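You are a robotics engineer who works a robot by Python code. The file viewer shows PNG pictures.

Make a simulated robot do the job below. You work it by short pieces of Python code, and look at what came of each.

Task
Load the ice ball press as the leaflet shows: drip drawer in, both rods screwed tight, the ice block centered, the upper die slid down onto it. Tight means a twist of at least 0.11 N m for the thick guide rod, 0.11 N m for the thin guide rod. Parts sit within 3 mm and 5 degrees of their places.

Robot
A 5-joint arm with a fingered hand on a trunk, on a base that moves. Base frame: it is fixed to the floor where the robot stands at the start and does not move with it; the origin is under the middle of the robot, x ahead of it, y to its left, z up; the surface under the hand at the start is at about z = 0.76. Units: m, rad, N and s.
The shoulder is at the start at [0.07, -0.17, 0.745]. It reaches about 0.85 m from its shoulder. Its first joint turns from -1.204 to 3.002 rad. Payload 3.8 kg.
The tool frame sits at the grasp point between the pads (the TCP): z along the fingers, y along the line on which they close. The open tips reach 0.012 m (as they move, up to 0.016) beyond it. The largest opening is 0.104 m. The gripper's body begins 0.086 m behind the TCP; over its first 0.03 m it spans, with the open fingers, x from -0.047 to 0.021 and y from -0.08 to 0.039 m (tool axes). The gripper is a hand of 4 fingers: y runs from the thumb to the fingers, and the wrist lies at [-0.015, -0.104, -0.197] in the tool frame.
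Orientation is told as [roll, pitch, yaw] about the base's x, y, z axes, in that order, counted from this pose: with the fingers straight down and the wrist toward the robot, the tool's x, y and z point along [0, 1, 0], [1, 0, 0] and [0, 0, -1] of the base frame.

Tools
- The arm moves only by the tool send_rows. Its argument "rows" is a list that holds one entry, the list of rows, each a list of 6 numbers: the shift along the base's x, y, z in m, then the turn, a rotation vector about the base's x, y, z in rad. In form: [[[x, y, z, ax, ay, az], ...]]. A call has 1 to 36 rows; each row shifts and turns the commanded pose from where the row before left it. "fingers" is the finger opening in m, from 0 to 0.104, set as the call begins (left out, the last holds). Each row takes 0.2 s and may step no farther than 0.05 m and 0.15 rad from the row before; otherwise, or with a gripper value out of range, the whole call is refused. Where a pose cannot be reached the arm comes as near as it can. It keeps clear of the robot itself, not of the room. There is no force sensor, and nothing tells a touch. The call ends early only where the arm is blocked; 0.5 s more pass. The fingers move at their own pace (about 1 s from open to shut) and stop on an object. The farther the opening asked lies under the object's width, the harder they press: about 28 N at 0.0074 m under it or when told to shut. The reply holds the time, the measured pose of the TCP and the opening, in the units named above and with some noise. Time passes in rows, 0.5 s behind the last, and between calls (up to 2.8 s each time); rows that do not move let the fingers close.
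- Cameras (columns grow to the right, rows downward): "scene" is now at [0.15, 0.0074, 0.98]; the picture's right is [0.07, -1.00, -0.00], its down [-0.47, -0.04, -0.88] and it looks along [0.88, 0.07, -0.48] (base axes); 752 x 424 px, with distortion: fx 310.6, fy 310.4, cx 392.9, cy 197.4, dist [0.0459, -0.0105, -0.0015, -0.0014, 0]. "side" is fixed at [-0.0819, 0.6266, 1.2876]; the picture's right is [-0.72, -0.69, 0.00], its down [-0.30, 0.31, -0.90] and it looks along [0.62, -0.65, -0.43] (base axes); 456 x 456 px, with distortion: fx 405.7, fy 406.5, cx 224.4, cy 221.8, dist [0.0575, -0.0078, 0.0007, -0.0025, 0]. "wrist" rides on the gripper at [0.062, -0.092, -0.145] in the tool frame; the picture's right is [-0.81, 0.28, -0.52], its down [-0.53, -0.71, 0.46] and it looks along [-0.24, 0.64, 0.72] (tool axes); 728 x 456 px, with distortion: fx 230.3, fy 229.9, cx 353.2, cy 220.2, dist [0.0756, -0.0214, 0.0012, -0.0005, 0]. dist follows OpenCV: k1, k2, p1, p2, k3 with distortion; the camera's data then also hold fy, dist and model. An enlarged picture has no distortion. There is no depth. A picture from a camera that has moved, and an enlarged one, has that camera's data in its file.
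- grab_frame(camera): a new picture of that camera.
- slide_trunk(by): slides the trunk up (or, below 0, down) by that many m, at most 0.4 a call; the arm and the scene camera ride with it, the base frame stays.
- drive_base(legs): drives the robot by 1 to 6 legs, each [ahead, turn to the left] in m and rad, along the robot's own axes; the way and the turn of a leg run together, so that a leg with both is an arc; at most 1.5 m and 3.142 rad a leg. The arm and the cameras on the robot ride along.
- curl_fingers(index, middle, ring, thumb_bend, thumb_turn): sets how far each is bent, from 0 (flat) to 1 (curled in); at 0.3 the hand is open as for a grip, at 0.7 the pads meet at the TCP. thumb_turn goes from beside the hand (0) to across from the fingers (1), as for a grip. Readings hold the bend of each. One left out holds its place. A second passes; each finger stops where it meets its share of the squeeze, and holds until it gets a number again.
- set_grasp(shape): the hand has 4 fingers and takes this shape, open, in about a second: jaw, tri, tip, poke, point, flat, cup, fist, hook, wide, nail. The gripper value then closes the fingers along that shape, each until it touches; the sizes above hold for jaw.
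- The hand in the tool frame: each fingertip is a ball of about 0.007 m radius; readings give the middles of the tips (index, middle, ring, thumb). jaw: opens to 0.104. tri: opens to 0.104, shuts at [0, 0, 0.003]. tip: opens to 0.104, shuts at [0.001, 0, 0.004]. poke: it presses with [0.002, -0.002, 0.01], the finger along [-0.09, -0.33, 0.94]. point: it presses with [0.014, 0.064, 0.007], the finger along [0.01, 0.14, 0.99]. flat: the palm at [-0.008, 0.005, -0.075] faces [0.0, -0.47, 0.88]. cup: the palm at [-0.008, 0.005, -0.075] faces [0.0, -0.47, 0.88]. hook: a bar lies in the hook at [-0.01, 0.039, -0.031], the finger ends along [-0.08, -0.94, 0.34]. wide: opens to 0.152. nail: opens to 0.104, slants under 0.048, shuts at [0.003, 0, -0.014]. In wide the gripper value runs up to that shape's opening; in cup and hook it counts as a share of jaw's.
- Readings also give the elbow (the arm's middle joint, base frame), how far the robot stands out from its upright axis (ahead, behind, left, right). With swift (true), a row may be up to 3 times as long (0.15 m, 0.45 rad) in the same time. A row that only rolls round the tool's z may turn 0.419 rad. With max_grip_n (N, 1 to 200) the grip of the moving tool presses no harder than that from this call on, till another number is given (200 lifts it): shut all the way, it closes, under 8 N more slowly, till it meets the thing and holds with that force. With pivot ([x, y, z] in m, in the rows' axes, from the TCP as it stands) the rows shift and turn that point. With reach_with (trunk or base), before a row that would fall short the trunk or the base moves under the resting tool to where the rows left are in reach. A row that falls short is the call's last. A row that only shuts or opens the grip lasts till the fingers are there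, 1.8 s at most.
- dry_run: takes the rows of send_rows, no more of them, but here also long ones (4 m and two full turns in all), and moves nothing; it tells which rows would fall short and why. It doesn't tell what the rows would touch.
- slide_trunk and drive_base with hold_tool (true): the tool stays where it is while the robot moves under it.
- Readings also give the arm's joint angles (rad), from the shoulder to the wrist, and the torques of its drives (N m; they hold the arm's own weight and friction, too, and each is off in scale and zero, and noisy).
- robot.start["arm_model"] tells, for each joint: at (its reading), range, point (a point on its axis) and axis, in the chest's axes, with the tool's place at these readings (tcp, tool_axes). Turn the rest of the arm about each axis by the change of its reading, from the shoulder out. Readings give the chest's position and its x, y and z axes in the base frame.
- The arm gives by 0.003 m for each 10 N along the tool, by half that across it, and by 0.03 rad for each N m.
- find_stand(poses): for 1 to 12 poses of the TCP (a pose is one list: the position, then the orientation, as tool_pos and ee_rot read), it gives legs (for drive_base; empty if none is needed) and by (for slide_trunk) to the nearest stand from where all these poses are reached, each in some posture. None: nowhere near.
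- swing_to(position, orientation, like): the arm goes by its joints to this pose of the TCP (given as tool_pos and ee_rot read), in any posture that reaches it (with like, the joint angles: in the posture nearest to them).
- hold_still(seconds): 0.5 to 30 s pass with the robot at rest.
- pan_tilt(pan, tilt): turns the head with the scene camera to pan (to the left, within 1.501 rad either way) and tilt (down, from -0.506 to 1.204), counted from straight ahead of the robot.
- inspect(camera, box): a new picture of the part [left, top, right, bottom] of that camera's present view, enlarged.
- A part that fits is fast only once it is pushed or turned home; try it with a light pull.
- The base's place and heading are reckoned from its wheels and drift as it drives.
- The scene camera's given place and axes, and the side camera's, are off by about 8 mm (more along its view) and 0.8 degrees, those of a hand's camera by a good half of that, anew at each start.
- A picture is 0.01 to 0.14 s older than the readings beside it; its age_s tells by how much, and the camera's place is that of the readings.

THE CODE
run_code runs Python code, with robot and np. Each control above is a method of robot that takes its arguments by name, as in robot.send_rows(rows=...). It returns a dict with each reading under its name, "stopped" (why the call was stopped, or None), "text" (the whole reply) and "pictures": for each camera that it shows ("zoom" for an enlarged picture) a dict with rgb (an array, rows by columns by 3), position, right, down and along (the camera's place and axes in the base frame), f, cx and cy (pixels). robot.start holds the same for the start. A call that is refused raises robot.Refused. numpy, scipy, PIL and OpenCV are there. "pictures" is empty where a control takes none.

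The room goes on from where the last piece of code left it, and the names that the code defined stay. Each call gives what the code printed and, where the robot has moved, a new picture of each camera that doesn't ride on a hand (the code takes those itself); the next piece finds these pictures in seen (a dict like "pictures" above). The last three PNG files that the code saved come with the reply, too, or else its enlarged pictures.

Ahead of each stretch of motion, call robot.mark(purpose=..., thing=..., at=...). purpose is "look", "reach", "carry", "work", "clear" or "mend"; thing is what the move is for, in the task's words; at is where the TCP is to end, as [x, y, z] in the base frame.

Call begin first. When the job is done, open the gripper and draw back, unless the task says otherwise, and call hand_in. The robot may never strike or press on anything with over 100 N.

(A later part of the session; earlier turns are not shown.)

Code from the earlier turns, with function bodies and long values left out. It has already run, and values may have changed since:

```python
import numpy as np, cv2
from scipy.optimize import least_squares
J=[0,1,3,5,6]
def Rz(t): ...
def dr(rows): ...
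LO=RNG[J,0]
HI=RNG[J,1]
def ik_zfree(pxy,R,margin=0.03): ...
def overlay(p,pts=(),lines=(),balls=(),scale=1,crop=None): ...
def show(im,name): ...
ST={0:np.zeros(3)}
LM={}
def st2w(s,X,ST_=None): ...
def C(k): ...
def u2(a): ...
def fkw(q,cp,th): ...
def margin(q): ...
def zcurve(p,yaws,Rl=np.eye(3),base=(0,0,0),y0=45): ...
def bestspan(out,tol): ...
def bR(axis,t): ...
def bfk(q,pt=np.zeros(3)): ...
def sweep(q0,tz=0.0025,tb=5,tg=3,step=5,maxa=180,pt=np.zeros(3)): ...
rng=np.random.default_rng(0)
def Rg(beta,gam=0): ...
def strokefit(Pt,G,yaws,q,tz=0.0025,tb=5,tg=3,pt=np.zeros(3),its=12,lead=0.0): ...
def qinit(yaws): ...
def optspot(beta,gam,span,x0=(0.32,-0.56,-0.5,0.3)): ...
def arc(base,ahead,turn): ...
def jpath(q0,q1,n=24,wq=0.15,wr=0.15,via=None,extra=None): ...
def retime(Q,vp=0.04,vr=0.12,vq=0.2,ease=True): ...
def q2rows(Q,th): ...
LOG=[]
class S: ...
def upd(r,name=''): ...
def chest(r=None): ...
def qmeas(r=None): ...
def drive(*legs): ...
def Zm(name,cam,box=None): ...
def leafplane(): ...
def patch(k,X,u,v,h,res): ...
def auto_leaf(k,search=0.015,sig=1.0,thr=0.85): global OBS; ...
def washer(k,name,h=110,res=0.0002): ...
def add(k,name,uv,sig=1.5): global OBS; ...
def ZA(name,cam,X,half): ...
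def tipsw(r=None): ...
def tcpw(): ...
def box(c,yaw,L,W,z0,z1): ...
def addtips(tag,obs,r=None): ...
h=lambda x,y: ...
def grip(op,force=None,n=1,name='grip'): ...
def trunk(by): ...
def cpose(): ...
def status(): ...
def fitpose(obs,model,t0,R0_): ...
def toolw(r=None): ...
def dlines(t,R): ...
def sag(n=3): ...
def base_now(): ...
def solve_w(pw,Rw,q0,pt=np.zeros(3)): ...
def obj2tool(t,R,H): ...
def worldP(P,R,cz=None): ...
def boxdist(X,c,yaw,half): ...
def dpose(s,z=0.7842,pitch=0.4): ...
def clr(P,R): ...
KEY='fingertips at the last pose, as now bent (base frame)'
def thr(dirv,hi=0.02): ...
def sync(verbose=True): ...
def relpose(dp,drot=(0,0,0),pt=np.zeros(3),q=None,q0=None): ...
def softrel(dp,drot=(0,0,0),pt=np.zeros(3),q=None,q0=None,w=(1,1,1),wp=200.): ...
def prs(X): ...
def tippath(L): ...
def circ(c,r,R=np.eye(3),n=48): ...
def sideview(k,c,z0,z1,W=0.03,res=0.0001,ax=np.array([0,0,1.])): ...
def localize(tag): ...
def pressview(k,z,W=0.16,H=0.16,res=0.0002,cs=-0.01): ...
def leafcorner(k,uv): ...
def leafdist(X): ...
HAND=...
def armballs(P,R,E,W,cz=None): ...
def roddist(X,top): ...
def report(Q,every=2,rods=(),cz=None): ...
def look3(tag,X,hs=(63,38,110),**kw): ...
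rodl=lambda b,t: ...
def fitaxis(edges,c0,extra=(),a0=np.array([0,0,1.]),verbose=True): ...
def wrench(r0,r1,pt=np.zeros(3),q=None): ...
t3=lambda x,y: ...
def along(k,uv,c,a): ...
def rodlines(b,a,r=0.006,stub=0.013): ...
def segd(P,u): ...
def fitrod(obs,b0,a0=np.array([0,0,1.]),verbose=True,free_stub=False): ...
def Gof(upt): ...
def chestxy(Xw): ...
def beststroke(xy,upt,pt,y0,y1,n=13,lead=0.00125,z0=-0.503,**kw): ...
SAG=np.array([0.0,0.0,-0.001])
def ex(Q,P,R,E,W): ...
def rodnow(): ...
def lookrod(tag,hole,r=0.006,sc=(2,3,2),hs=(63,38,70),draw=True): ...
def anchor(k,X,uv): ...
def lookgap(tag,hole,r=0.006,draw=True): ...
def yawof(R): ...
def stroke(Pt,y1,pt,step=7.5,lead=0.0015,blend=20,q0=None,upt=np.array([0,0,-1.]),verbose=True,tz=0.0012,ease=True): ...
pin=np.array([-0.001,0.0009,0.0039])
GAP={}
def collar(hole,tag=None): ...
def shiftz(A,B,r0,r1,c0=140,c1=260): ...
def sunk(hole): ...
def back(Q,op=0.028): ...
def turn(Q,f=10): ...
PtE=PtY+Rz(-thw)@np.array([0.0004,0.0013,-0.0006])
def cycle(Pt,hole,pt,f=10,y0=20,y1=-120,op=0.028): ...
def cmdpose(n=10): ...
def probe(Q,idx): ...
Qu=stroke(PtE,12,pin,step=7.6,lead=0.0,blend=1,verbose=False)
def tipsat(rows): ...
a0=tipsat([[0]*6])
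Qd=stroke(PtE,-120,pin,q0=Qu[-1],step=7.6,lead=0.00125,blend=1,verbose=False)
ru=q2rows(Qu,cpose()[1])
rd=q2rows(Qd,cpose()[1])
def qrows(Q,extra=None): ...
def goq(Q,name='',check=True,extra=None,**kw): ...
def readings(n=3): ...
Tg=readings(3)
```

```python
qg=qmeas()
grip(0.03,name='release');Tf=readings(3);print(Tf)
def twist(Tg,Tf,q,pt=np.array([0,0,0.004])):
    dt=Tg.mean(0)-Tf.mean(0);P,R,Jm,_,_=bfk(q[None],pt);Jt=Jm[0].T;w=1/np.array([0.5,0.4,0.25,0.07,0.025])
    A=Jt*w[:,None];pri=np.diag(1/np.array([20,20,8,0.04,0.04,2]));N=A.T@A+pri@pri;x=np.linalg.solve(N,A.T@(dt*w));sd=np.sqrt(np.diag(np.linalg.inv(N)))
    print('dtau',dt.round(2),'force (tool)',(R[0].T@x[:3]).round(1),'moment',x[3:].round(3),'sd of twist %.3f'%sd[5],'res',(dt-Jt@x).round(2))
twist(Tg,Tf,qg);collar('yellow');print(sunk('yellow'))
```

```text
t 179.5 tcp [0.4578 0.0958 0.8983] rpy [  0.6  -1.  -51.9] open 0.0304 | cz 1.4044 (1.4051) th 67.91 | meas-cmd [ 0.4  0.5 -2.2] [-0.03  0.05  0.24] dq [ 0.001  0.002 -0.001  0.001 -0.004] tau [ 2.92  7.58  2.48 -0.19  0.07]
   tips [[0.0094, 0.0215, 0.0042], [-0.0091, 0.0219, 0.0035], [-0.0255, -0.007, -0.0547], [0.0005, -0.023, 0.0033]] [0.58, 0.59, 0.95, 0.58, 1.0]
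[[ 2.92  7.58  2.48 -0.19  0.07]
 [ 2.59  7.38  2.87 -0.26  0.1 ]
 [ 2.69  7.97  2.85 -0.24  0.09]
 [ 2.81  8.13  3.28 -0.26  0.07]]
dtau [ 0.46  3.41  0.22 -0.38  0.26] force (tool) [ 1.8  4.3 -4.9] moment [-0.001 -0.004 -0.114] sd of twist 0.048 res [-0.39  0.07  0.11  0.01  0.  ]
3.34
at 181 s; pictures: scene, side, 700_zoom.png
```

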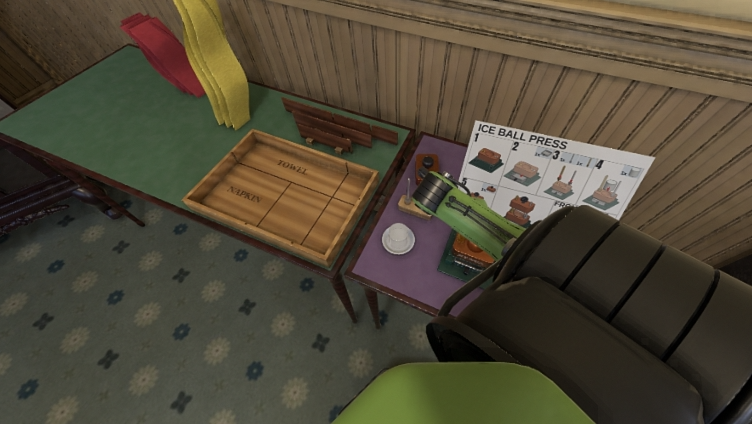

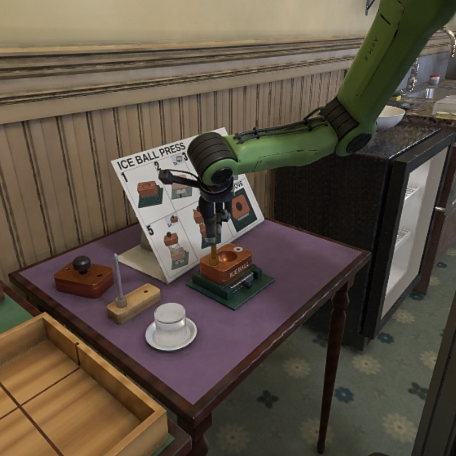

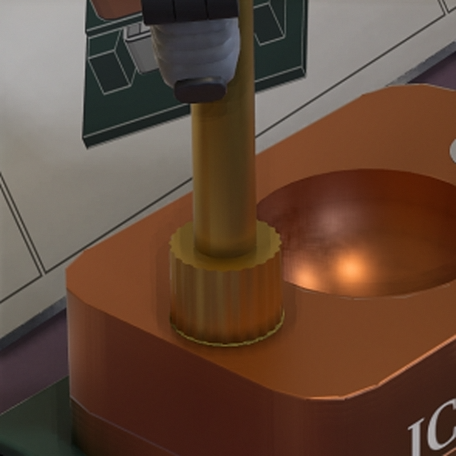

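```python
def qseeds(xy,R,pt):
    return [(q,z+(R@pt)[2]) for q,z in ik_zfree(np.array([xy[0],xy[1],0])-R@pt,R,margin=0.02)]
def shortstroke(xy,beta,gam,ymid,span,pt,n=7):
    out=[];G=Rg(beta,gam)
    for q0,z0 in qseeds(xy,Rz(np.radians(ymid))@G,pt):
        if not -0.64<z0<-0.1:continue
        ys=np.radians(ymid+np.linspace(span/2,-span/2,n));m=n//2
        def run(z):
            Q=[None]*n;B=[None]*n
            for order in(range(m,n),range(m,-1,-1)):
                q=q0
                for i in order:
                    qq,b=strokefit(np.array([xy[0],xy[1],z]),G,ys[i:i+1],q[None],pt=pt,its=10,tz=0.001,tb=4,tg=3);q=qq[0];Q[i]=q;B[i]=b[0]
            return np.array(Q),np.array(B)
        best=min(((np.linalg.norm(run(z0+d)[1],axis=1).max(),d) for d in(-0.004,-0.002,0,0.002,0.004)))
        Q,B=run(z0+best[1]);out.append((best[0],z0+best[1],Q,B))
    return out
ptc=np.array([0.001,0,0.004])
for beta in(30,38):
    for ymid in range(-120,41,10):
        for c,z,Q,B in shortstroke(PtE,beta,0,ymid,50,ptc):
            print(beta,ymid,'cost %.2f z %.3f chest %.3f'%(c,z,0.8355-z),'margin %.2f'%min(margin(q) for q in Q),Q[0].round(2),Q[-1].round(2))
```

```text
30 -110 cost 99.85 z -0.383 chest 1.218 margin -0.47 [-1.36  1.83  2.39 -1.55  3.47] [-0.31  0.74  2.27 -2.19  2.68]
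30 -100 cost 191.29 z -0.387 chest 1.223 margin -0.32 [-1.04  1.48  2.37 -1.21  3.07] [-0.43  0.81  2.31 -2.03  2.65]
30 -40 cost 5.74 z -0.570 chest 1.405 margin 0.44 [-0.68  0.82  1.4   0.23  1.14] [-0.68  0.79  1.7  -0.58  1.96]
30 -30 cost 5.56 z -0.531 chest 1.366 margin 0.32 [-0.79  1.    1.51  0.24  1.2 ] [-0.81  0.99  1.8  -0.52  2.02]
30 -20 cost 5.27 z -0.505 chest 1.340 margin 0.20 [-0.88  1.18  1.58  0.27  1.23] [-0.93  1.21  1.86 -0.46  2.1 ]
30 -10 cost 5.54 z -0.491 chest 1.326 margin 0.20 [-0.95  1.32  1.61  0.29  1.2 ] [-0.94  1.23  1.57  0.2   2.19]
30 0 cost 5.50 z -0.470 chest 1.306 margin 0.11 [-1.04  1.54  1.59  0.4   1.3 ] [-0.87  1.18  1.42  0.54  2.07]
30 10 cost 4.82 z -0.450 chest 1.286 margin 0.05 [-1.1   1.69  1.52  0.59  1.31] [-0.88  1.24  1.38  0.68  1.98]
30 20 cost 4.08 z -0.431 chest 1.267 margin 0.01 [-1.14  1.8   1.45  0.77  1.28] [-0.9   1.33  1.36  0.78  1.9 ]
30 30 cost 3.37 z -0.414 chest 1.249 margin -0.04 [-1.19  1.9   1.38  0.93  1.23] [-0.93  1.42  1.35  0.87  1.82]
30 40 cost 2.68 z -0.398 chest 1.234 margin -0.09 [-1.24  2.    1.31  1.09  1.16] [-0.97  1.52  1.34  0.95  1.74]
38 -40 cost 7.22 z -0.566 chest 1.401 margin 0.43 [-0.67  0.81  1.35  0.34  1.15] [-0.71  0.82  1.67 -0.47  2.06]
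38 -30 cost 6.71 z -0.524 chest 1.359 margin 0.29 [-0.79  1.02  1.48  0.33  1.24] [-0.86  1.05  1.79 -0.44  2.15]
38 -20 cost 6.49 z -0.499 chest 1.334 margin 0.15 [-0.89  1.21  1.55  0.33  1.27] [-1.    1.32  1.8  -0.28  2.33]
38 -10 cost 7.20 z -0.474 chest 1.309 margin 0.16 [-0.99  1.43  1.57  0.41  1.38] [-0.78  1.03  1.31  0.65  2.22]
38 0 cost 6.39 z -0.449 chest 1.284 margin 0.09 [-1.06  1.6   1.5   0.6   1.45] [-0.78  1.08  1.27  0.81  2.14]
38 10 cost 5.40 z -0.425 chest 1.260 margin 0.05 [-1.1   1.73  1.43  0.79  1.44] [-0.81  1.18  1.27  0.9   2.07]
38 20 cost 4.50 z -0.402 chest 1.237 margin 0.01 [-1.14  1.84  1.36  0.97  1.4 ] [-0.84  1.29  1.27  0.99  2.  ]
38 30 cost 3.67 z -0.381 chest 1.216 margin -0.04 [-1.19  1.94  1.3   1.14  1.34] [-0.88  1.41  1.27  1.07  1.93]
38 40 cost 2.85 z -0.363 chest 1.199 margin -0.10 [-1.25  2.05  1.23  1.29  1.27] [-0.93  1.52  1.27  1.14  1.86]
at 181 s; pictures: none, as the robot has not moved
```

```python
qs=rng.uniform(LO,HI,(4000000,5));P,R,_,E,W=bfk(qs,ptc);up=R[:,2,:]
gam=np.degrees(np.arcsin(-up[:,1]));bet=np.degrees(np.arctan2(up[:,0],-up[:,2]));rr=np.hypot(P[:,0],P[:,1])
ok=(abs(gam)<12)&(bet>28)&(bet<80)&(P[:,2]>-0.62)&(P[:,2]<0.2)&(abs(rr-0.52)<0.012)&(P[:,0]>0)&(E[:,2]>P[:,2]+0.02)
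qs,P,R,gam,bet=qs[ok],P[ok],R[ok],gam[ok],bet[ok];print(len(qs))
sp=sweep(qs,tz=0.003,tb=6,tg=4,pt=ptc);tot=sp.sum(1);az=np.degrees(np.arctan2(P[:,1],P[:,0]));yw=np.degrees(np.arctan2(R[:,1,1],R[:,0,1]))
for lo,hi in((28,36),(36,50),(50,80)):
    print('beta',lo,hi);m=np.where((bet>lo)&(bet<hi))[0]
    for i in m[np.argsort(-tot[m])[:12]]:print('  ',sp[i],'g %.0f b %.0f az %.0f yaw %.0f z %.2f'%(gam[i],bet[i],az[i],yw[i],P[i,2]),qs[i].round(2))
```

```text
1336
beta 28 36
   [15. 50.] g 10 b 31 az -50 yaw -51 z -0.48 [-0.85  1.15  1.94 -0.49  2.21]
   [30. 30.] g -4 b 28 az -40 yaw -32 z -0.39 [-0.71  1.29  2.17 -0.63  1.99]
   [ 5. 55.] g 4 b 33 az -44 yaw -22 z -0.43 [-0.84  1.39  1.9  -0.13  2.07]
   [20. 35.] g 9 b 31 az -55 yaw -106 z -0.44 [-0.69  0.94  2.2  -1.44  2.72]
   [20. 30.] g -5 b 30 az -37 yaw -25 z -0.37 [-0.71  1.34  2.2  -0.54  1.98]
   [40. 10.] g -3 b 28 az -42 yaw 58 z -0.27 [-0.85  2.09  1.52  1.08  1.58]
   [20. 30.] g -0 b 30 az -43 yaw -40 z -0.42 [-0.73  1.18  2.09 -0.61  2.03]
   [50.  0.] g 6 b 29 az -61 yaw -148 z -0.46 [-0.42  0.66  2.06 -1.97  2.95]
   [35. 15.] g -3 b 30 az -42 yaw 66 z -0.23 [-0.83  2.18  1.42  1.28  1.55]
   [15. 35.] g 7 b 30 az -48 yaw -67 z -0.43 [-0.8   1.17  2.17 -0.94  2.42]
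   [30. 15.] g -8 b 30 az -38 yaw -38 z -0.38 [-0.6   1.1   2.22 -0.77  1.87]
   [30. 15.] g 11 b 30 az -45 yaw -42 z -0.42 [-0.92  1.54  2.05 -0.49  2.48]
beta 36 50
   [ 5. 60.] g 10 b 38 az -43 yaw -25 z -0.42 [-0.87  1.47  1.91 -0.1   2.28]
   [40. 10.] g -8 b 36 az -44 yaw 60 z -0.18 [-0.73  2.08  1.36  1.45  1.69]
   [ 0. 50.] g -0 b 44 az -44 yaw 90 z -0.23 [-1.11  2.46  1.2   1.67  1.36]
   [15. 35.] g 7 b 49 az -32 yaw -34 z -0.31 [-0.67  1.49  2.22 -0.45  2.54]
   [15. 30.] g 11 b 37 az -40 yaw 71 z -0.25 [-0.97  2.4   1.4   1.28  1.67]
   [35. 10.] g 5 b 44 az -44 yaw 47 z -0.24 [-0.87  2.08  1.4   1.27  1.9 ]
   [10. 35.] g -7 b 40 az -32 yaw -23 z -0.31 [-0.61  1.42  2.2  -0.41  2.13]
   [35. 10.] g -11 b 38 az -46 yaw 58 z -0.21 [-0.78  1.99  1.36  1.45  1.63]
   [40.  5.] g -9 b 45 az -45 yaw 56 z -0.15 [-0.65  2.01  1.38  1.54  1.86]
   [ 5. 40.] g -0 b 46 az -46 yaw 83 z -0.21 [-1.07  2.38  1.19  1.71  1.45]
   [10. 35.] g 11 b 49 az -42 yaw 77 z -0.13 [-0.89  2.46  1.22  1.73  1.8 ]
   [ 0. 45.] g 1 b 36 az -41 yaw 96 z -0.01 [-0.66  2.56  1.18  1.98  1.49]
beta 50 80
   [ 0. 45.] g 10 b 52 az -34 yaw -26 z -0.34 [-0.72  1.45  2.05 -0.13  2.47]
   [20. 20.] g 4 b 56 az -31 yaw -44 z -0.29 [-0.55  1.22  2.29 -0.63  2.42]
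   [30. 10.] g 12 b 57 az -49 yaw 33 z -0.25 [-0.9   1.92  1.31  1.35  2.16]
   [ 5. 35.] g -5 b 56 az -50 yaw 77 z -0.17 [-1.04  2.26  1.14  1.91  1.55]
   [25. 15.] g 3 b 51 az -46 yaw 58 z -0.16 [-0.81  2.15  1.26  1.64  1.91]
   [35.  5.] g 7 b 59 az -48 yaw 38 z -0.20 [-0.78  1.93  1.29  1.49  2.18]
   [30.  5.] g 11 b 56 az -43 yaw 45 z -0.04 [-0.48  2.15  1.3   1.69  2.45]
   [10. 25.] g 5 b 54 az -46 yaw 69 z -0.14 [-0.88  2.28  1.22  1.77  1.83]
   [25. 10.] g 6 b 52 az -49 yaw 45 z -0.25 [-0.93  2.    1.31  1.41  1.93]
   [25. 10.] g 2 b 52 az -52 yaw 39 z -0.26 [-0.92  1.88  1.25  1.43  1.9 ]
   [10. 25.] g 10 b 50 az -42 yaw 72 z -0.09 [-0.75  2.41  1.27  1.77  1.93]
   [25.  5.] g 4 b 74 az -57 yaw 35 z -0.19 [-0.81  1.73  1.11  1.82  2.24]
at 181 s; pictures: none, as the robot has not moved
```

```python
def opttight(r,beta,span,x0=(-42,-38,-0.41),fixaz=None,n=7,gam=0):
    def f(v):
        az=v[0] if fixaz is None else fixaz;ys=np.radians(v[1]+np.linspace(span/2,-span/2,n));Pt=r*u2(np.radians(az));Pt[2]=v[2]
        q0=np.array([-0.73,1.2,2.1,-0.6,2.0])+np.outer(np.linspace(1,-1,n),[-0.05,0.1,-0.15,0.45,-0.05])
        q,b=strokefit(Pt,Rg(beta,gam),ys,q0,pt=ptc,its=25,tz=0.001,tb=3,tg=2);f.o=(q,b);return np.r_[np.linalg.norm(b,axis=1)**2,0 if fixaz is None else v[0]-fixaz]
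    s=least_squares(f,x0,x_scale=[1,5,0.01],diff_step=1e-5);f(s.x);q,b=f.o
    print(beta,span,s.x.round(3),'dz',(b[:,2]*1).round(1),'b',(b[:,3]*3).round(1),'g',(b[:,4]*2).round(1),'margin %.2f'%min(margin(x) for x in q));return s.x,q
for beta in(29,33):
    for span in(50,60,70):v,q=opttight(0.5215,beta,span)
for az in(-40,-42,-44,-46):v,q=opttight(0.5215,30,60,x0=(az,-38,-0.41),fixaz=az)
```

```text
29 50 [-42.052 -39.265  -0.409] dz [-0.2  0.1  0.  -0.  -0.   0.  -0. ] b [-0.1  1.2  0.5 -0.7 -1.2 -0.6  0.8] g [ 0.8 -0.7 -0.2  0.3  0.6  0.4 -0.9] margin 0.26
29 60 [-41.167 -39.316  -0.4  ] dz [-0.4  0.4  0.  -0.  -0.   0.  -0. ] b [ 0.8  2.4  0.7 -1.5 -2.1 -0.6  1.2] g [ 1.5 -1.  -0.2  0.6  1.1  0.5 -2.1] margin 0.23
29 70 [-40.438 -35.842  -0.39 ] dz [-0.8  0.8  0.3 -0.  -0.   0.  -0. ] b [ 4.5 -3.6  3.6 -1.  -2.9 -1.1  1.1] g [ 1.8 -2.3 -0.4  0.3  1.4  1.1 -2.4] margin 0.20
33 50 [-39.489 -39.386  -0.388] dz [-0.2  0.2  0.  -0.  -0.   0.  -0. ] b [ 0.1  1.6  0.5 -1.  -1.6 -0.7  1.1] g [ 1.  -0.7 -0.2  0.4  0.8  0.5 -1.3] margin 0.21
33 60 [-38.516 -39.446  -0.377] dz [-0.6  0.6  0.  -0.  -0.   0.  -0.1] b [ 1.5  3.2  0.6 -2.1 -2.6 -0.6  1.5] g [ 1.8 -0.9 -0.1  0.7  1.3  0.6 -2.8] margin 0.18
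33 70 [-37.53  -35.641  -0.363] dz [-0.8  0.7  0.4 -0.1 -0.   0.  -0.1] b [ 5.7 -4.4  4.7 -1.7 -4.  -1.4  1.3] g [ 0.9 -1.9  0.3  0.3  1.7  1.4 -3.2] margin 0.15
30 60 [-40.    -39.139  -0.389] dz [-0.4  0.4  0.  -0.  -0.   0.  -0. ] b [ 1.   2.6  0.2 -2.2 -2.7 -0.9  1.1] g [ 1.4 -0.8 -0.1  0.8  1.5  0.9 -2.1] margin 0.21
30 60 [-42.    -39.87   -0.407] dz [-0.4  0.4  0.1  0.  -0.  -0.  -0. ] b [ 1.2  2.4  2.   0.1 -0.6  0.3  1.9] g [ 2.  -1.6 -0.7 -0.   0.3 -0.3 -2.6] margin 0.25
30 60 [-44.    -40.542  -0.424] dz [-0.4  0.4  0.2  0.1  0.  -0.  -0.1] b [1.5 1.6 3.4 2.1 1.4 1.7 2.7] g [ 2.5 -2.1 -1.5 -0.9 -0.7 -1.3 -3.1] margin 0.29
30 60 [-46.    -38.131  -0.41 ] dz [ 0.6 -0.7 -3.3  8.4  0.2  0.  -0. ] b [-10.8  25.8  19.9  13.1   7.8   3.8   2.6] g [-2.5 -1.3 -1.5 -3.4 -1.1 -1.4 -1.7] margin 0.17
at 181 s; pictures: none, as the robot has not moved
```

```python
import inspect as _i
names=[n for n in dir() if not n.startswith('_')]
print(names)
status()
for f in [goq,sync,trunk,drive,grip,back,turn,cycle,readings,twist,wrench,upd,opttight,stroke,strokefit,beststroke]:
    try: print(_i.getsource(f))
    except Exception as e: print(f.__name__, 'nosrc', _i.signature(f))
```

```text
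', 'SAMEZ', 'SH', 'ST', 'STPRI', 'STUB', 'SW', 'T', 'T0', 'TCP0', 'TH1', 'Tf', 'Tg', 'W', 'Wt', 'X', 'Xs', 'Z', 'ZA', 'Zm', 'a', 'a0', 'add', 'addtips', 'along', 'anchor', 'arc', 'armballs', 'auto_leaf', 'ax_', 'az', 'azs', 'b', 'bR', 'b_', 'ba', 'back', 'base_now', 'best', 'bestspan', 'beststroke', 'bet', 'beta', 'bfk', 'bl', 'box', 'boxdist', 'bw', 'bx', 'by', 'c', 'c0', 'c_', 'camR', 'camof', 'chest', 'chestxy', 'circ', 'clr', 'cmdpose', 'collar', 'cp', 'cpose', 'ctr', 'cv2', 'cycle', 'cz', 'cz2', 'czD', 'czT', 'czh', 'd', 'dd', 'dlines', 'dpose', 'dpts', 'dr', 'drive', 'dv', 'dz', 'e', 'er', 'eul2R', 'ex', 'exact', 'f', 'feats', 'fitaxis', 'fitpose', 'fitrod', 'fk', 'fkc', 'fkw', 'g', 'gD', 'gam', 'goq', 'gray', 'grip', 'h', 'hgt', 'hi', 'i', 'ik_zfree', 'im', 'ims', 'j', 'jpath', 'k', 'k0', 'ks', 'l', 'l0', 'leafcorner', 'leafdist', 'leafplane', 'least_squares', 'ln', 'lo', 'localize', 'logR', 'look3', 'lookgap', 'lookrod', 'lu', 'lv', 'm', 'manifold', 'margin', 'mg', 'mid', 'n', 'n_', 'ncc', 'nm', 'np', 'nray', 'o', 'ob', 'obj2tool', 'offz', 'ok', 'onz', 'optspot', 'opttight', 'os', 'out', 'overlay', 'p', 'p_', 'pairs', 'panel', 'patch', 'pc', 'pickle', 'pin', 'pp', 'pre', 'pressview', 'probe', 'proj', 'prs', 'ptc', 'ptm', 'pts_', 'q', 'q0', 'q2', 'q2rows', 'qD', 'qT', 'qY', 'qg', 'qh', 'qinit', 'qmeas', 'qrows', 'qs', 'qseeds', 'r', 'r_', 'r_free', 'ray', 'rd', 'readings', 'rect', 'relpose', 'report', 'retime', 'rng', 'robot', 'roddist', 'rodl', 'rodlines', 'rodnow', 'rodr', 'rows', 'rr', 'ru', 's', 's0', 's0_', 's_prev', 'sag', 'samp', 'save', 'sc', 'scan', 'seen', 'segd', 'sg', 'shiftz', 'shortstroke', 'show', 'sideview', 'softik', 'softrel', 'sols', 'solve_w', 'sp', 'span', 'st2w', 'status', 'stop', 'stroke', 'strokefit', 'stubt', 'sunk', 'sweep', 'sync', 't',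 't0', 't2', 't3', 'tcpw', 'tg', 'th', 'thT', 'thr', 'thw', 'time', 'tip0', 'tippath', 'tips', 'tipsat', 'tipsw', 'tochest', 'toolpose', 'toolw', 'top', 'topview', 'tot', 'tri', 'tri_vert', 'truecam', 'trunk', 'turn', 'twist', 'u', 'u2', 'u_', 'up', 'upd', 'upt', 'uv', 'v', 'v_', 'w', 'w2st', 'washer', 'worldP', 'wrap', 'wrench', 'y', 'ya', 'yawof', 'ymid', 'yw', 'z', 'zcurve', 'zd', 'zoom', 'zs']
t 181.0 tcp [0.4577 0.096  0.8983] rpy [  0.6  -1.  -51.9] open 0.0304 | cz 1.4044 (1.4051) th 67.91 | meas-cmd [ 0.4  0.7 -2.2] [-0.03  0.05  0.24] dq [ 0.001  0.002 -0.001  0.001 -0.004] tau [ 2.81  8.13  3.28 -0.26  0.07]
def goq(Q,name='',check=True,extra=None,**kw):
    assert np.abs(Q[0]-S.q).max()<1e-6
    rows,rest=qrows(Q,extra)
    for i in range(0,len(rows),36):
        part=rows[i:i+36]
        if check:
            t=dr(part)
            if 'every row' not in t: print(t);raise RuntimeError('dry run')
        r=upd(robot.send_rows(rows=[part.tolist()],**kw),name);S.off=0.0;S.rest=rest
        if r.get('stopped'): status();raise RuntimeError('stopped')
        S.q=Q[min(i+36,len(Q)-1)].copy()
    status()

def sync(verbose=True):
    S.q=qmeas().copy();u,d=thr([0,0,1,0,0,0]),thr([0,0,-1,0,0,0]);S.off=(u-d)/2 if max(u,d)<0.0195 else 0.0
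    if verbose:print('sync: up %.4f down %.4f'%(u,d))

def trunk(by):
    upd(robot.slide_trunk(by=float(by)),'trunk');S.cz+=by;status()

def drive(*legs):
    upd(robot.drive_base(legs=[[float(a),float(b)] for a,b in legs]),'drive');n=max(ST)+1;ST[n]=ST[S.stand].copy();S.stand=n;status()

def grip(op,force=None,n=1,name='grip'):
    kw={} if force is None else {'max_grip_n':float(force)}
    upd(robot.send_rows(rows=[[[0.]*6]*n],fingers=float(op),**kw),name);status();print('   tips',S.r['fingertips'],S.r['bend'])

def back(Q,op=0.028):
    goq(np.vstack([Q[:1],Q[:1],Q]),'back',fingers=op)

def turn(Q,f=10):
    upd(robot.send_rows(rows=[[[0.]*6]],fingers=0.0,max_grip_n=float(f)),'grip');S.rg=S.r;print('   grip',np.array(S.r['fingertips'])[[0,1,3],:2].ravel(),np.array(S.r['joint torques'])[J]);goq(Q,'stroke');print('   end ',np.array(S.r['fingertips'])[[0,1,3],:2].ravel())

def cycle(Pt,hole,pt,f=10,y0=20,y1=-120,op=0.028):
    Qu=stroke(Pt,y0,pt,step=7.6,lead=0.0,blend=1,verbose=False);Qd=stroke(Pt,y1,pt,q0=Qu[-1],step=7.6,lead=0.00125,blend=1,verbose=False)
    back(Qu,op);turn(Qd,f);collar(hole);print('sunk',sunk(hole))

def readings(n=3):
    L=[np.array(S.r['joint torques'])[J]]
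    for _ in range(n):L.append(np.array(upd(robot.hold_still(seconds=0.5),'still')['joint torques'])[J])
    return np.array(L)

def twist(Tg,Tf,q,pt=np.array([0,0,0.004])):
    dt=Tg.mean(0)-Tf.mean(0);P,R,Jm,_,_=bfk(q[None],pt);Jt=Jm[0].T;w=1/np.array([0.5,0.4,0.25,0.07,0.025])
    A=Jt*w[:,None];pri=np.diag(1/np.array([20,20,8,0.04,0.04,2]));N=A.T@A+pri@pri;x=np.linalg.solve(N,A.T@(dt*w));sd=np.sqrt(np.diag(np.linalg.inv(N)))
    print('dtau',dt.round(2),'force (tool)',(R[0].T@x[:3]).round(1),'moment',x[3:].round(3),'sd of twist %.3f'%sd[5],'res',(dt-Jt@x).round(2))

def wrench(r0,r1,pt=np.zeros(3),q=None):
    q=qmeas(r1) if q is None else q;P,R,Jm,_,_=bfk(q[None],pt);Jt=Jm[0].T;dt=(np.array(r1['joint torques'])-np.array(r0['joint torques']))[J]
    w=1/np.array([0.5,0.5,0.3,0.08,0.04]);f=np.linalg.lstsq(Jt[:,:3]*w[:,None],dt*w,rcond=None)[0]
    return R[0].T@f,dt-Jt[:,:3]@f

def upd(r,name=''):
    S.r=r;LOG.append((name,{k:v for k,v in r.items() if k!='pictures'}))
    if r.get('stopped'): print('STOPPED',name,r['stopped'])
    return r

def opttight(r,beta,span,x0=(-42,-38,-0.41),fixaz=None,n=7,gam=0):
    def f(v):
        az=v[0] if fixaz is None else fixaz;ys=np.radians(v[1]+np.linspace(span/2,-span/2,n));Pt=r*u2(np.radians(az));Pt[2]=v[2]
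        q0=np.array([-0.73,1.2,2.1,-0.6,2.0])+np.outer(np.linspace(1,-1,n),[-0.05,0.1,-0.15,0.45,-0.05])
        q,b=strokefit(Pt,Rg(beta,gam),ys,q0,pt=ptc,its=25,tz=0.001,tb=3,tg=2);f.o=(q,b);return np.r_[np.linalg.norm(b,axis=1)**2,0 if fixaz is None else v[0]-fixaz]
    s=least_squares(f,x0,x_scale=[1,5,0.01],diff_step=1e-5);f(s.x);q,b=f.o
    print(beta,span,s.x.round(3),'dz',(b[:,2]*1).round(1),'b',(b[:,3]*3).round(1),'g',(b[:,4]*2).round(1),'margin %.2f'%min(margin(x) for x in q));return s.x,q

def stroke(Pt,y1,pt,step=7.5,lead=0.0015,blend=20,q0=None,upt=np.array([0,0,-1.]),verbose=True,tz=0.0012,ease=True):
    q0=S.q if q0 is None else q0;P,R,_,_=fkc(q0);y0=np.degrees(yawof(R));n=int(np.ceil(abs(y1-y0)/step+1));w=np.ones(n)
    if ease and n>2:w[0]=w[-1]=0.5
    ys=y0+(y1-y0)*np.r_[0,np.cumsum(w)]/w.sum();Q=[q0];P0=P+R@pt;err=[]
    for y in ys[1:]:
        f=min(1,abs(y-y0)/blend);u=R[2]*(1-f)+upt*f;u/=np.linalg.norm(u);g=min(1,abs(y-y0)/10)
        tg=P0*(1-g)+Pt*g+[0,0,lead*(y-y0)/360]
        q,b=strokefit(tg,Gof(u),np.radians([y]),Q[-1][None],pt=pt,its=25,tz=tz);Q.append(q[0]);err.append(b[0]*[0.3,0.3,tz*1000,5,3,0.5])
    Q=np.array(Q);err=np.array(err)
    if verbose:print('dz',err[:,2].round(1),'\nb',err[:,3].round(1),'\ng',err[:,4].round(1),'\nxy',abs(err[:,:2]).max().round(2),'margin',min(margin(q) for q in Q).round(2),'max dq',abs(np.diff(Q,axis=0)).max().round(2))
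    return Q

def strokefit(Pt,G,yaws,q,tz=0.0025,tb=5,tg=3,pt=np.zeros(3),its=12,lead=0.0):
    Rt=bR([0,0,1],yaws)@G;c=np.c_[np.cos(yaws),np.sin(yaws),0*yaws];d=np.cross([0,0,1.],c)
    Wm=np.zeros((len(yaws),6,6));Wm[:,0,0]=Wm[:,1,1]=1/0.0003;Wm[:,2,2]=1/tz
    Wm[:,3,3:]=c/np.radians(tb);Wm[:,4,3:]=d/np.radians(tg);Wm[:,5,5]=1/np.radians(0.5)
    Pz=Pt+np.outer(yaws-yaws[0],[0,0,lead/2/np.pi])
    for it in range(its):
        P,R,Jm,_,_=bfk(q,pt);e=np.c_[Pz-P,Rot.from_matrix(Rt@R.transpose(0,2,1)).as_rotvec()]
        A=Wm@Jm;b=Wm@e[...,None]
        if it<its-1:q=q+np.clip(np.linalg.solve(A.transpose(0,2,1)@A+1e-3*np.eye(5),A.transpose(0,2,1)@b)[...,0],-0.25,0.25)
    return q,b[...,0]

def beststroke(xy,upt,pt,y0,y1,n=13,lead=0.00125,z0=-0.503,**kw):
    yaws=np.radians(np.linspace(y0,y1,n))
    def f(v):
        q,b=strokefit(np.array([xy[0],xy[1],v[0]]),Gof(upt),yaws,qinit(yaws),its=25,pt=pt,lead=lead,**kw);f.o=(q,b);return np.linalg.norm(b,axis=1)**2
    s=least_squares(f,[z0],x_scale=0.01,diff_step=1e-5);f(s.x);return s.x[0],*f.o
at 181 s; pictures: none, as the robot has not moved
```

```python
print(HAND,SAG,LO,HI,J,ST,S.stand)
a=robot.grab_frame(camera='scene')['pictures']['scene'];b=robot.grab_frame(camera='side')['pictures']['side'];c=robot.grab_frame(camera='wrist')['pictures']['wrist']
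show(cv2.resize(a['rgb'],None,fx=2,fy=2),'a.png');show(cv2.resize(b['rgb'],None,fx=2,fy=2),'b.png');show(cv2.resize(c['rgb'],None,fx=2,fy=2),'c.png')
```

```text
[[ 0.     0.03   0.     0.012]
 [ 0.    -0.03   0.     0.012]
 [ 0.     0.045 -0.035  0.018]
 [-0.028  0.02  -0.035  0.012]
 [ 0.    -0.04  -0.04   0.016]
 [-0.012  0.01  -0.095  0.036]
 [-0.012 -0.03  -0.11   0.038]
 [-0.015 -0.065 -0.145  0.042]
 [-0.015 -0.104 -0.197  0.052]
 [ 0.07  -0.105 -0.16   0.028]] [ 0.     0.    -0.001] [-1.1519 -0.4014  0.0349 -2.0071 -3.002 ] [2.9671 2.5656 2.5133 2.0071 3.002 ] [0, 1, 3, 5, 6] {0: array([0., 0., 0.]), 1: array([ 0.001 ,  0.0005, -0.0032]), 2: array([ 0.0014, -0.0004, -0.0075]), 3: array([ 0.0018, -0.0012, -0.0097])} 3
at 181 s; pictures: a.png, b.png, c.png
```

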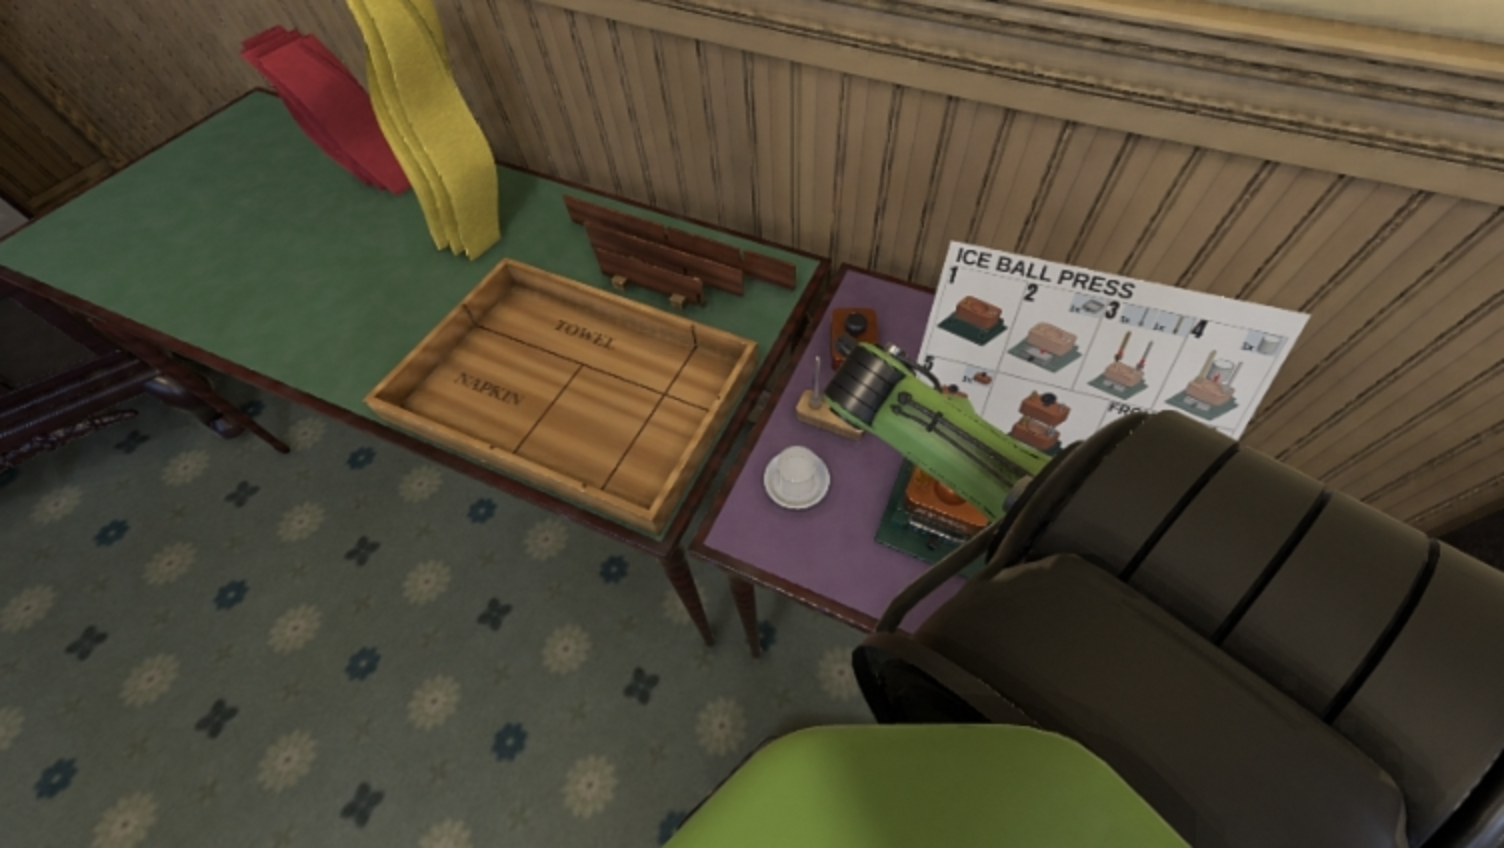

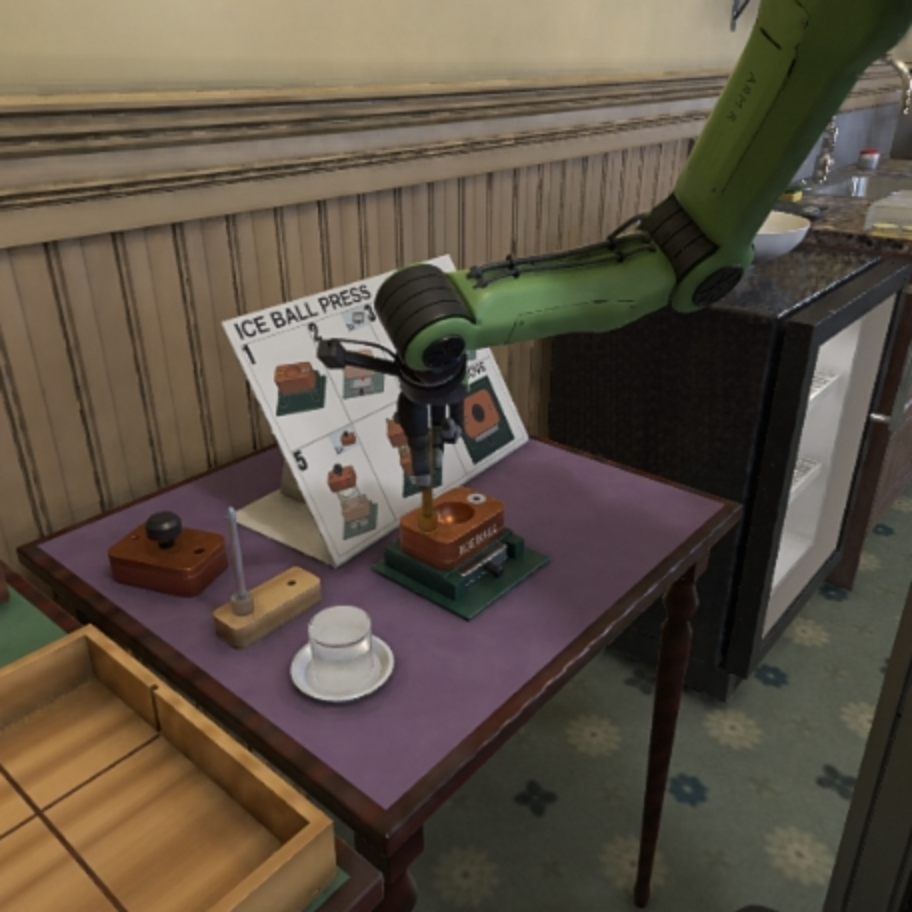

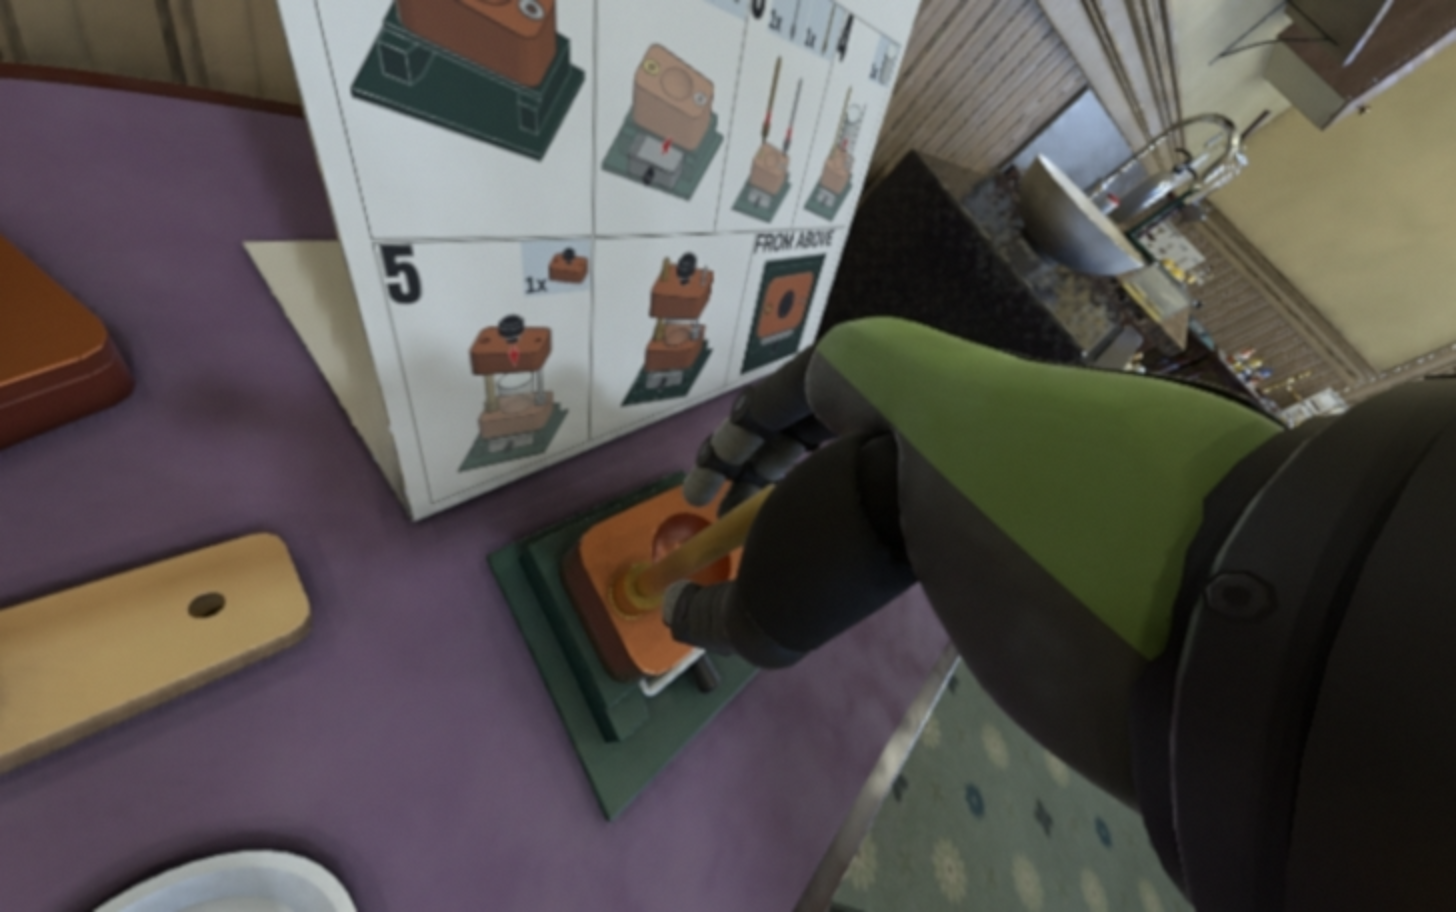

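```python
cp,th=cpose();print(cp,np.degrees(th),ST[3])
cw=st2w(S.stand,cp+SAG);print('chest w',cw)
for n in('yellow','white'):
    v=chestxy(LM[n]);print(n,LM[n],v,np.hypot(*v[:2]),np.degrees(np.arctan2(v[1],v[0])))
x,Qt=opttight(0.5215,30,55)
print(Qt.round(3))
P,R,_,E,W=bfk(Qt,ptc);print(P,np.degrees([yawof(r) for r in R]))
print(S.r.keys())
print({k:S.r[k] for k in S.r if k not in('pictures','text')})
```

```text
[-0.0555 -0.0087  1.4044] 67.9066497679007 [ 0.0018 -0.0012 -0.0097]
chest w [-0.0538 -0.0093  1.4034]
yellow [0.4583 0.0883 0.8264] [ 0.2873 -0.4351 -0.577 ] 0.5213726886422246 -56.56386693713189
white [0.4624 0.0044 0.8265] [ 0.2115 -0.4711 -0.5769] 0.5163834343320706 -65.82538335400704
30 55 [-40.957 -39.321  -0.399] dz [-0.3  0.2  0.  -0.  -0.   0.  -0. ] b [ 0.3  1.9  0.6 -1.2 -1.7 -0.6  1.1] g [ 1.2 -0.9 -0.2  0.4  0.9  0.5 -1.5] margin 0.23
[[-0.805  1.487  1.95  -0.115  1.973]
 [-0.815  1.493  2.038 -0.326  2.087]
 [-0.78   1.39   2.103 -0.494  2.108]
 [-0.726  1.249  2.158 -0.656  2.091]
 [-0.652  1.085  2.212 -0.847  2.03 ]
 [-0.555  0.917  2.258 -1.07   1.944]
 [-0.452  0.78   2.283 -1.289  1.894]]
[[ 0.3938 -0.3419 -0.3988]
 [ 0.3939 -0.3418 -0.3993]
 [ 0.3938 -0.3418 -0.3991]
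 [ 0.3938 -0.3418 -0.399 ]
 [ 0.3938 -0.3418 -0.399 ]
 [ 0.3938 -0.3418 -0.3991]
 [ 0.3938 -0.3418 -0.399 ]] [-11.8682 -21.0043 -30.1597 -39.3186 -48.5016 -57.6646 -66.8004]
dict_keys(['stopped', 'text', 'clock', 'tool_pos', 'ee_rot', 'opening', 'shape', 'bend', 'fingertips', 'joint angles', 'joint torques', 'elbow', 'trunk travel left (down, up)', 'robot x, y, heading', 'stands out', 'chest position', 'chest axes', 'head pan, tilt', 'pictures'])
{'stopped': None, 'clock': 181.0, 'tool_pos': [0.4577, 0.096, 0.8983], 'ee_rot': [0.01, -0.017, -0.905], 'opening': 0.0304, 'shape': 'tri', 'bend': [0.58, 0.59, 0.95, 0.58, 1.0], 'fingertips': [[0.0094, 0.0215, 0.0042], [-0.0091, 0.0219, 0.0035], [-0.0255, -0.007, -0.0547], [0.0005, -0.023, 0.0033]], 'joint angles': [-0.19, 0.576, 0.0, 1.803, 0.0, -1.948, 2.107], 'joint torques': [2.81, 8.13, 0.81, 3.28, 0.01, -0.26, 0.07], 'elbow': [0.2884, -0.1, 1.1165], 'trunk travel left (down, up)': [-0.856, 0.084], 'robot x, y, heading': [-0.054, -0.0094, 1.189], 'stands out': [0.417, 0.272, 0.309, 0.488], 'chest position': [-0.0565, -0.0088, 1.4051], 'chest axes': [[0.3761, 0.9266, 0.0], [-0.9266, 0.3761, 0.0002], [0.0002, -0.0001, 1.0]], 'head pan, tilt': [-0.721, 0.977]}
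at 181 s; pictures: none, as the robot has not moved
```

```python
qL=[S.q.copy()]
for dz in(0.02,0.04,0.06,0.075):
    q,e,eo=softrel([0,0,dz],q0=qL[-1],pt=np.array([0,0,0.004]),w=(1,1,0.3));qL.append(q);print(dz,q.round(3),e.round(4),eo.round(1))
Qb=jpath(qL[-1],Qt[0],n=12)
Qall=np.vstack([qL,Qb[1:]])
Qr=retime(Qall,vp=0.03,vr=0.12)
top=LM['yellow']+[0,0,0.118]
report(Qr,every=1,rods=(top,LM['thintop']))
```

```text
0.02 [-0.206  0.602  1.878 -1.992  2.086] [-0.  0. -0.] [-0.9  0.4 -2.4]
0.04 [-0.25   0.645  1.975 -1.992  2.034] [-0.  0. -0.] [-1.5  1.2 -8.4]
0.06 [-0.29   0.691  2.063 -1.992  1.992] [-0.  0. -0.] [ -2.4   2.1 -14. ]
0.075 [-0.319  0.728  2.126 -1.992  1.967] [-0.  0. -0.] [ -3.3   2.8 -17.9]
0 [0.46   0.0897 0.8995] [  0.6  -1.  -52.7] [-0.19  0.57  1.8  -1.95  2.11] leaf 0.123 ['0.016', '0.157']
1 [0.46   0.0898 0.9144] [  0.8  -1.7 -51.3] [-0.2   0.59  1.86 -1.99  2.1 ] leaf 0.131 ['0.018', '0.170']
2 [0.4599 0.0897 0.9383] [  1.5  -2.6 -44.6] [-0.25  0.64  1.97 -1.99  2.04] leaf 0.140 ['0.018', '0.182']
3 [0.4597 0.0895 0.9626] [  2.1  -4.  -38.1] [-0.29  0.7   2.08 -2.    1.99] leaf 0.151 ['0.022', '0.191']
4 [0.4601 0.0937 0.9749] [  3.8  -4.5 -31.9] [-0.34  0.74  2.14 -1.94  1.96] leaf 0.155 ['0.030', '0.194']
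5 [0.4597 0.1039 0.9725] [  6.5  -3.6 -25.9] [-0.4   0.77  2.17 -1.82  1.96] leaf 0.151 ['0.029', '0.188']
6 [0.459  0.1139 0.9722] [  9.1  -3.1 -19.7] [-0.45  0.81  2.19 -1.7   1.95] leaf 0.149 ['0.032', '0.182']
7 [0.4575 0.1242 0.9722] [ 11.5  -2.8 -13.4] [-0.51  0.85  2.2  -1.57  1.95] leaf 0.148 ['0.038', '0.170']
8 [0.4553 0.1348 0.9725] [13.7 -2.7 -7.1] [-0.56  0.9   2.21 -1.44  1.95] leaf 0.148 ['0.046', '0.158']
9 [0.4526 0.1455 0.9733] [15.7 -2.6 -0.6] [-0.6   0.95  2.21 -1.31  1.96] leaf 0.149 ['0.049', '0.147']
10 [0.4493 0.1563 0.9744] [17.5 -2.5  5.9] [-0.64  1.01  2.2  -1.17  1.96] leaf 0.151 ['0.054', '0.137']
11 [0.4456 0.167  0.9759] [19.2 -2.4 12.5] [-0.68  1.07  2.18 -1.04  1.96] leaf 0.154 ['0.062', '0.128']
12 [0.4415 0.1775 0.9779] [20.9 -2.3 19.1] [-0.71  1.14  2.16 -0.9   1.97] leaf 0.159 ['0.071', '0.121']
13 [0.4371 0.1875 0.9807] [22.4 -2.1 25.7] [-0.74  1.2   2.13 -0.76  1.97] leaf 0.166 ['0.082', '0.117']
14 [0.4325 0.1969 0.9843] [24.  -1.9 32.3] [-0.76  1.27  2.09 -0.62  1.97] leaf 0.175 ['0.094', '0.115']
15 [0.4277 0.2053 0.9891] [25.6 -1.7 38.9] [-0.78  1.33  2.06 -0.48  1.98] leaf 0.180 ['0.106', '0.117']
16 [0.4229 0.2125 0.9953] [27.2 -1.5 45.6] [-0.79  1.39  2.01 -0.33  1.98] leaf 0.186 ['0.113', '0.121']
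17 [0.418  0.2184 1.0031] [28.8 -1.3 52.2] [-0.8   1.46  1.97 -0.19  1.97] leaf 0.192 ['0.120', '0.129']
18 [0.4156 0.2208 1.0076] [29.7 -1.2 55.5] [-0.81  1.49  1.95 -0.11  1.97] leaf 0.194 ['0.124', '0.134']
at 181 s; pictures: none, as the robot has not moved
```

```python
Qb=jpath(qL[-1],Qt[0],n=12,wq=0.5)
Qall=np.vstack([qL,Qb[1:]])
Qr=retime(Qall,vp=0.03,vr=0.13)
P,R,_,E,W=bfk(Qr);X,r,Pw,Rw=armballs(P,R,E,W);print(Pw[:,2].round(3),len(Qr))
robot.mark(purpose='reach',thing='thick guide rod (collar)',at=[0.458,0.088,0.838])
goq(Qr,'lift',fingers=0.04)
upd(robot.set_grasp(shape='tip'),'shape');status();print(S.r['fingertips'])
```

```text
[0.899 0.914 0.94  0.966 0.974 0.971 0.972 0.972 0.973 0.975 0.977 0.98  0.983 0.987 0.992 0.997 1.004 1.008] 18
t 184.9 tcp [0.4129 0.2267 1.0075] rpy [29.8 -1.1 56.3] open 0.0384 | cz 1.4044 (1.4051) th 67.91 | meas-cmd [ 1.2  0.7 -1.1] [0.02 0.13 0.29] dq [-0.001  0.007 -0.004  0.01   0.004] tau [3.68 9.06 0.07 0.37 0.14]
t 185.8 tcp [0.4133 0.2268 1.0076] rpy [29.8 -1.1 56.3] open 0.0959 | cz 1.4044 (1.4051) th 67.91 | meas-cmd [ 1.6  0.8 -1. ] [0.02 0.13 0.29] dq [-0.001  0.005 -0.004  0.009  0.004] tau [3.24 8.35 0.43 0.26 0.06]
[[0.0009, 0.0563, 0.0032], [-0.0093, -0.0056, -0.0435], [-0.0255, -0.007, -0.0547], [0.0, -0.0587, 0.0021]]
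at 186 s; pictures: scene, side
```

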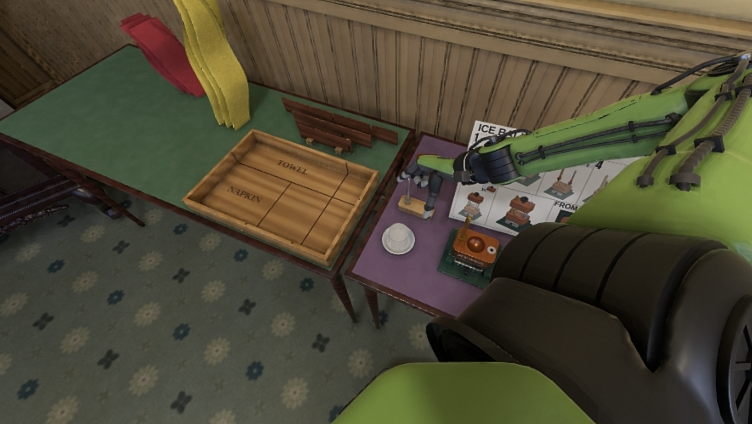

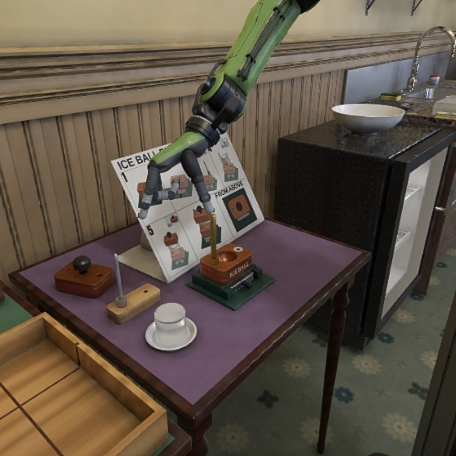

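```python
def wballs(Q,th,cz,base=None,pt=np.zeros(3)):
    """hand and forearm balls in the world for a true heading th and chest height cz"""
    P,R,_,E,W=bfk(Q);c=st2w(S.stand,cpose()[0]+SAG) if base is None else np.array([base[0],base[1],0.]);c=np.array([c[0],c[1],cz+SAG[2]]);Rb=Rz(th)
    Pw=P@Rb.T+c;Rw=Rb@R;Ew=E@Rb.T+c;Ww=W@Rb.T+c
    X=Pw[:,None]+np.einsum('nij,kj->nki',Rw,HAND[:,:3]);F=np.stack([Ww+(Ew-Ww)*f for f in(0.25,0.5,0.75,1)],1)
    return np.concatenate([X,F],1),np.r_[HAND[:,3],0.045,0.05,0.055,0.06],Pw+Rw@pt,Rw
thn=cpose()[1]+ST[S.stand][2];v=chestxy(LM['yellow']);Pc=bfk(S.q[None],ptc)[0][0]
dth=np.arctan2(v[1],v[0])-np.arctan2(Pc[1],Pc[0]);print('turn',np.degrees(dth))
for f in(0,0.5,1):
    X,r,Pw,Rw=wballs(S.q[None],thn+dth*f,S.cz,pt=ptc);print(f,Pw,'leaf',(leafdist(X[0])-r).min().round(3),(roddist(X[0],top)-r).min().round(3))
for cz in(1.35,1.3,1.235):
    X,r,Pw,Rw=wballs(Qt,thn+dth,cz,pt=ptc);print(cz,Pw[[0,-1]],'leaf',[(leafdist(x)-r).min().round(3) for x in X],'rod',(roddist(X[0],top)-r).round(3))
ZA('t1_sc','scene',LM['yellow']+[0,0,0.05],63);ZA('t1_sd','side',LM['yellow']+[0,0,0.05],45)
L=rodlines(LM['yellow'],np.array([0,0,1.]),0.006,0)
show(overlay(C('t1_sc'),lines=L,scale=2),'a.png');show(overlay(C('t1_sd'),lines=L,scale=2),'b.png')
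```

```text
turn -15.604851776451136
0 [[0.4133 0.2225 1.0046]] leaf 0.194 0.124
0.5 [[0.4404 0.1569 1.0046]] leaf 0.171 0.073
1 [[0.4584 0.0883 1.0046]] leaf 0.16 0.057
1.35 [[0.4584 0.0883 0.9502]
 [0.4584 0.0883 0.95  ]] leaf [np.float64(0.133), np.float64(0.131), np.float64(0.132), np.float64(0.134), np.float64(0.137), np.float64(0.14), np.float64(0.141)] rod [0.02  0.019 0.045 0.043 0.047 0.069 0.085 0.126 0.179 0.183 0.257 0.323 0.388 0.454]
1.3 [[0.4584 0.0883 0.9002]
 [0.4584 0.0883 0.9   ]] leaf [np.float64(0.108), np.float64(0.106), np.float64(0.107), np.float64(0.108), np.float64(0.112), np.float64(0.115), np.float64(0.116)] rod [0.018 0.018 0.031 0.037 0.031 0.035 0.051 0.092 0.145 0.143 0.223 0.288 0.354 0.42 ]
1.235 [[0.4584 0.0883 0.8352]
 [0.4584 0.0883 0.835 ]] leaf [np.float64(0.075), np.float64(0.073), np.float64(0.074), np.float64(0.076), np.float64(0.079), np.float64(0.082), np.float64(0.083)] rod [0.018 0.018 0.031 0.037 0.031 0.025 0.037 0.069 0.114 0.1   0.187 0.251 0.316 0.381]
at 188 s; pictures: a.png, b.png
```

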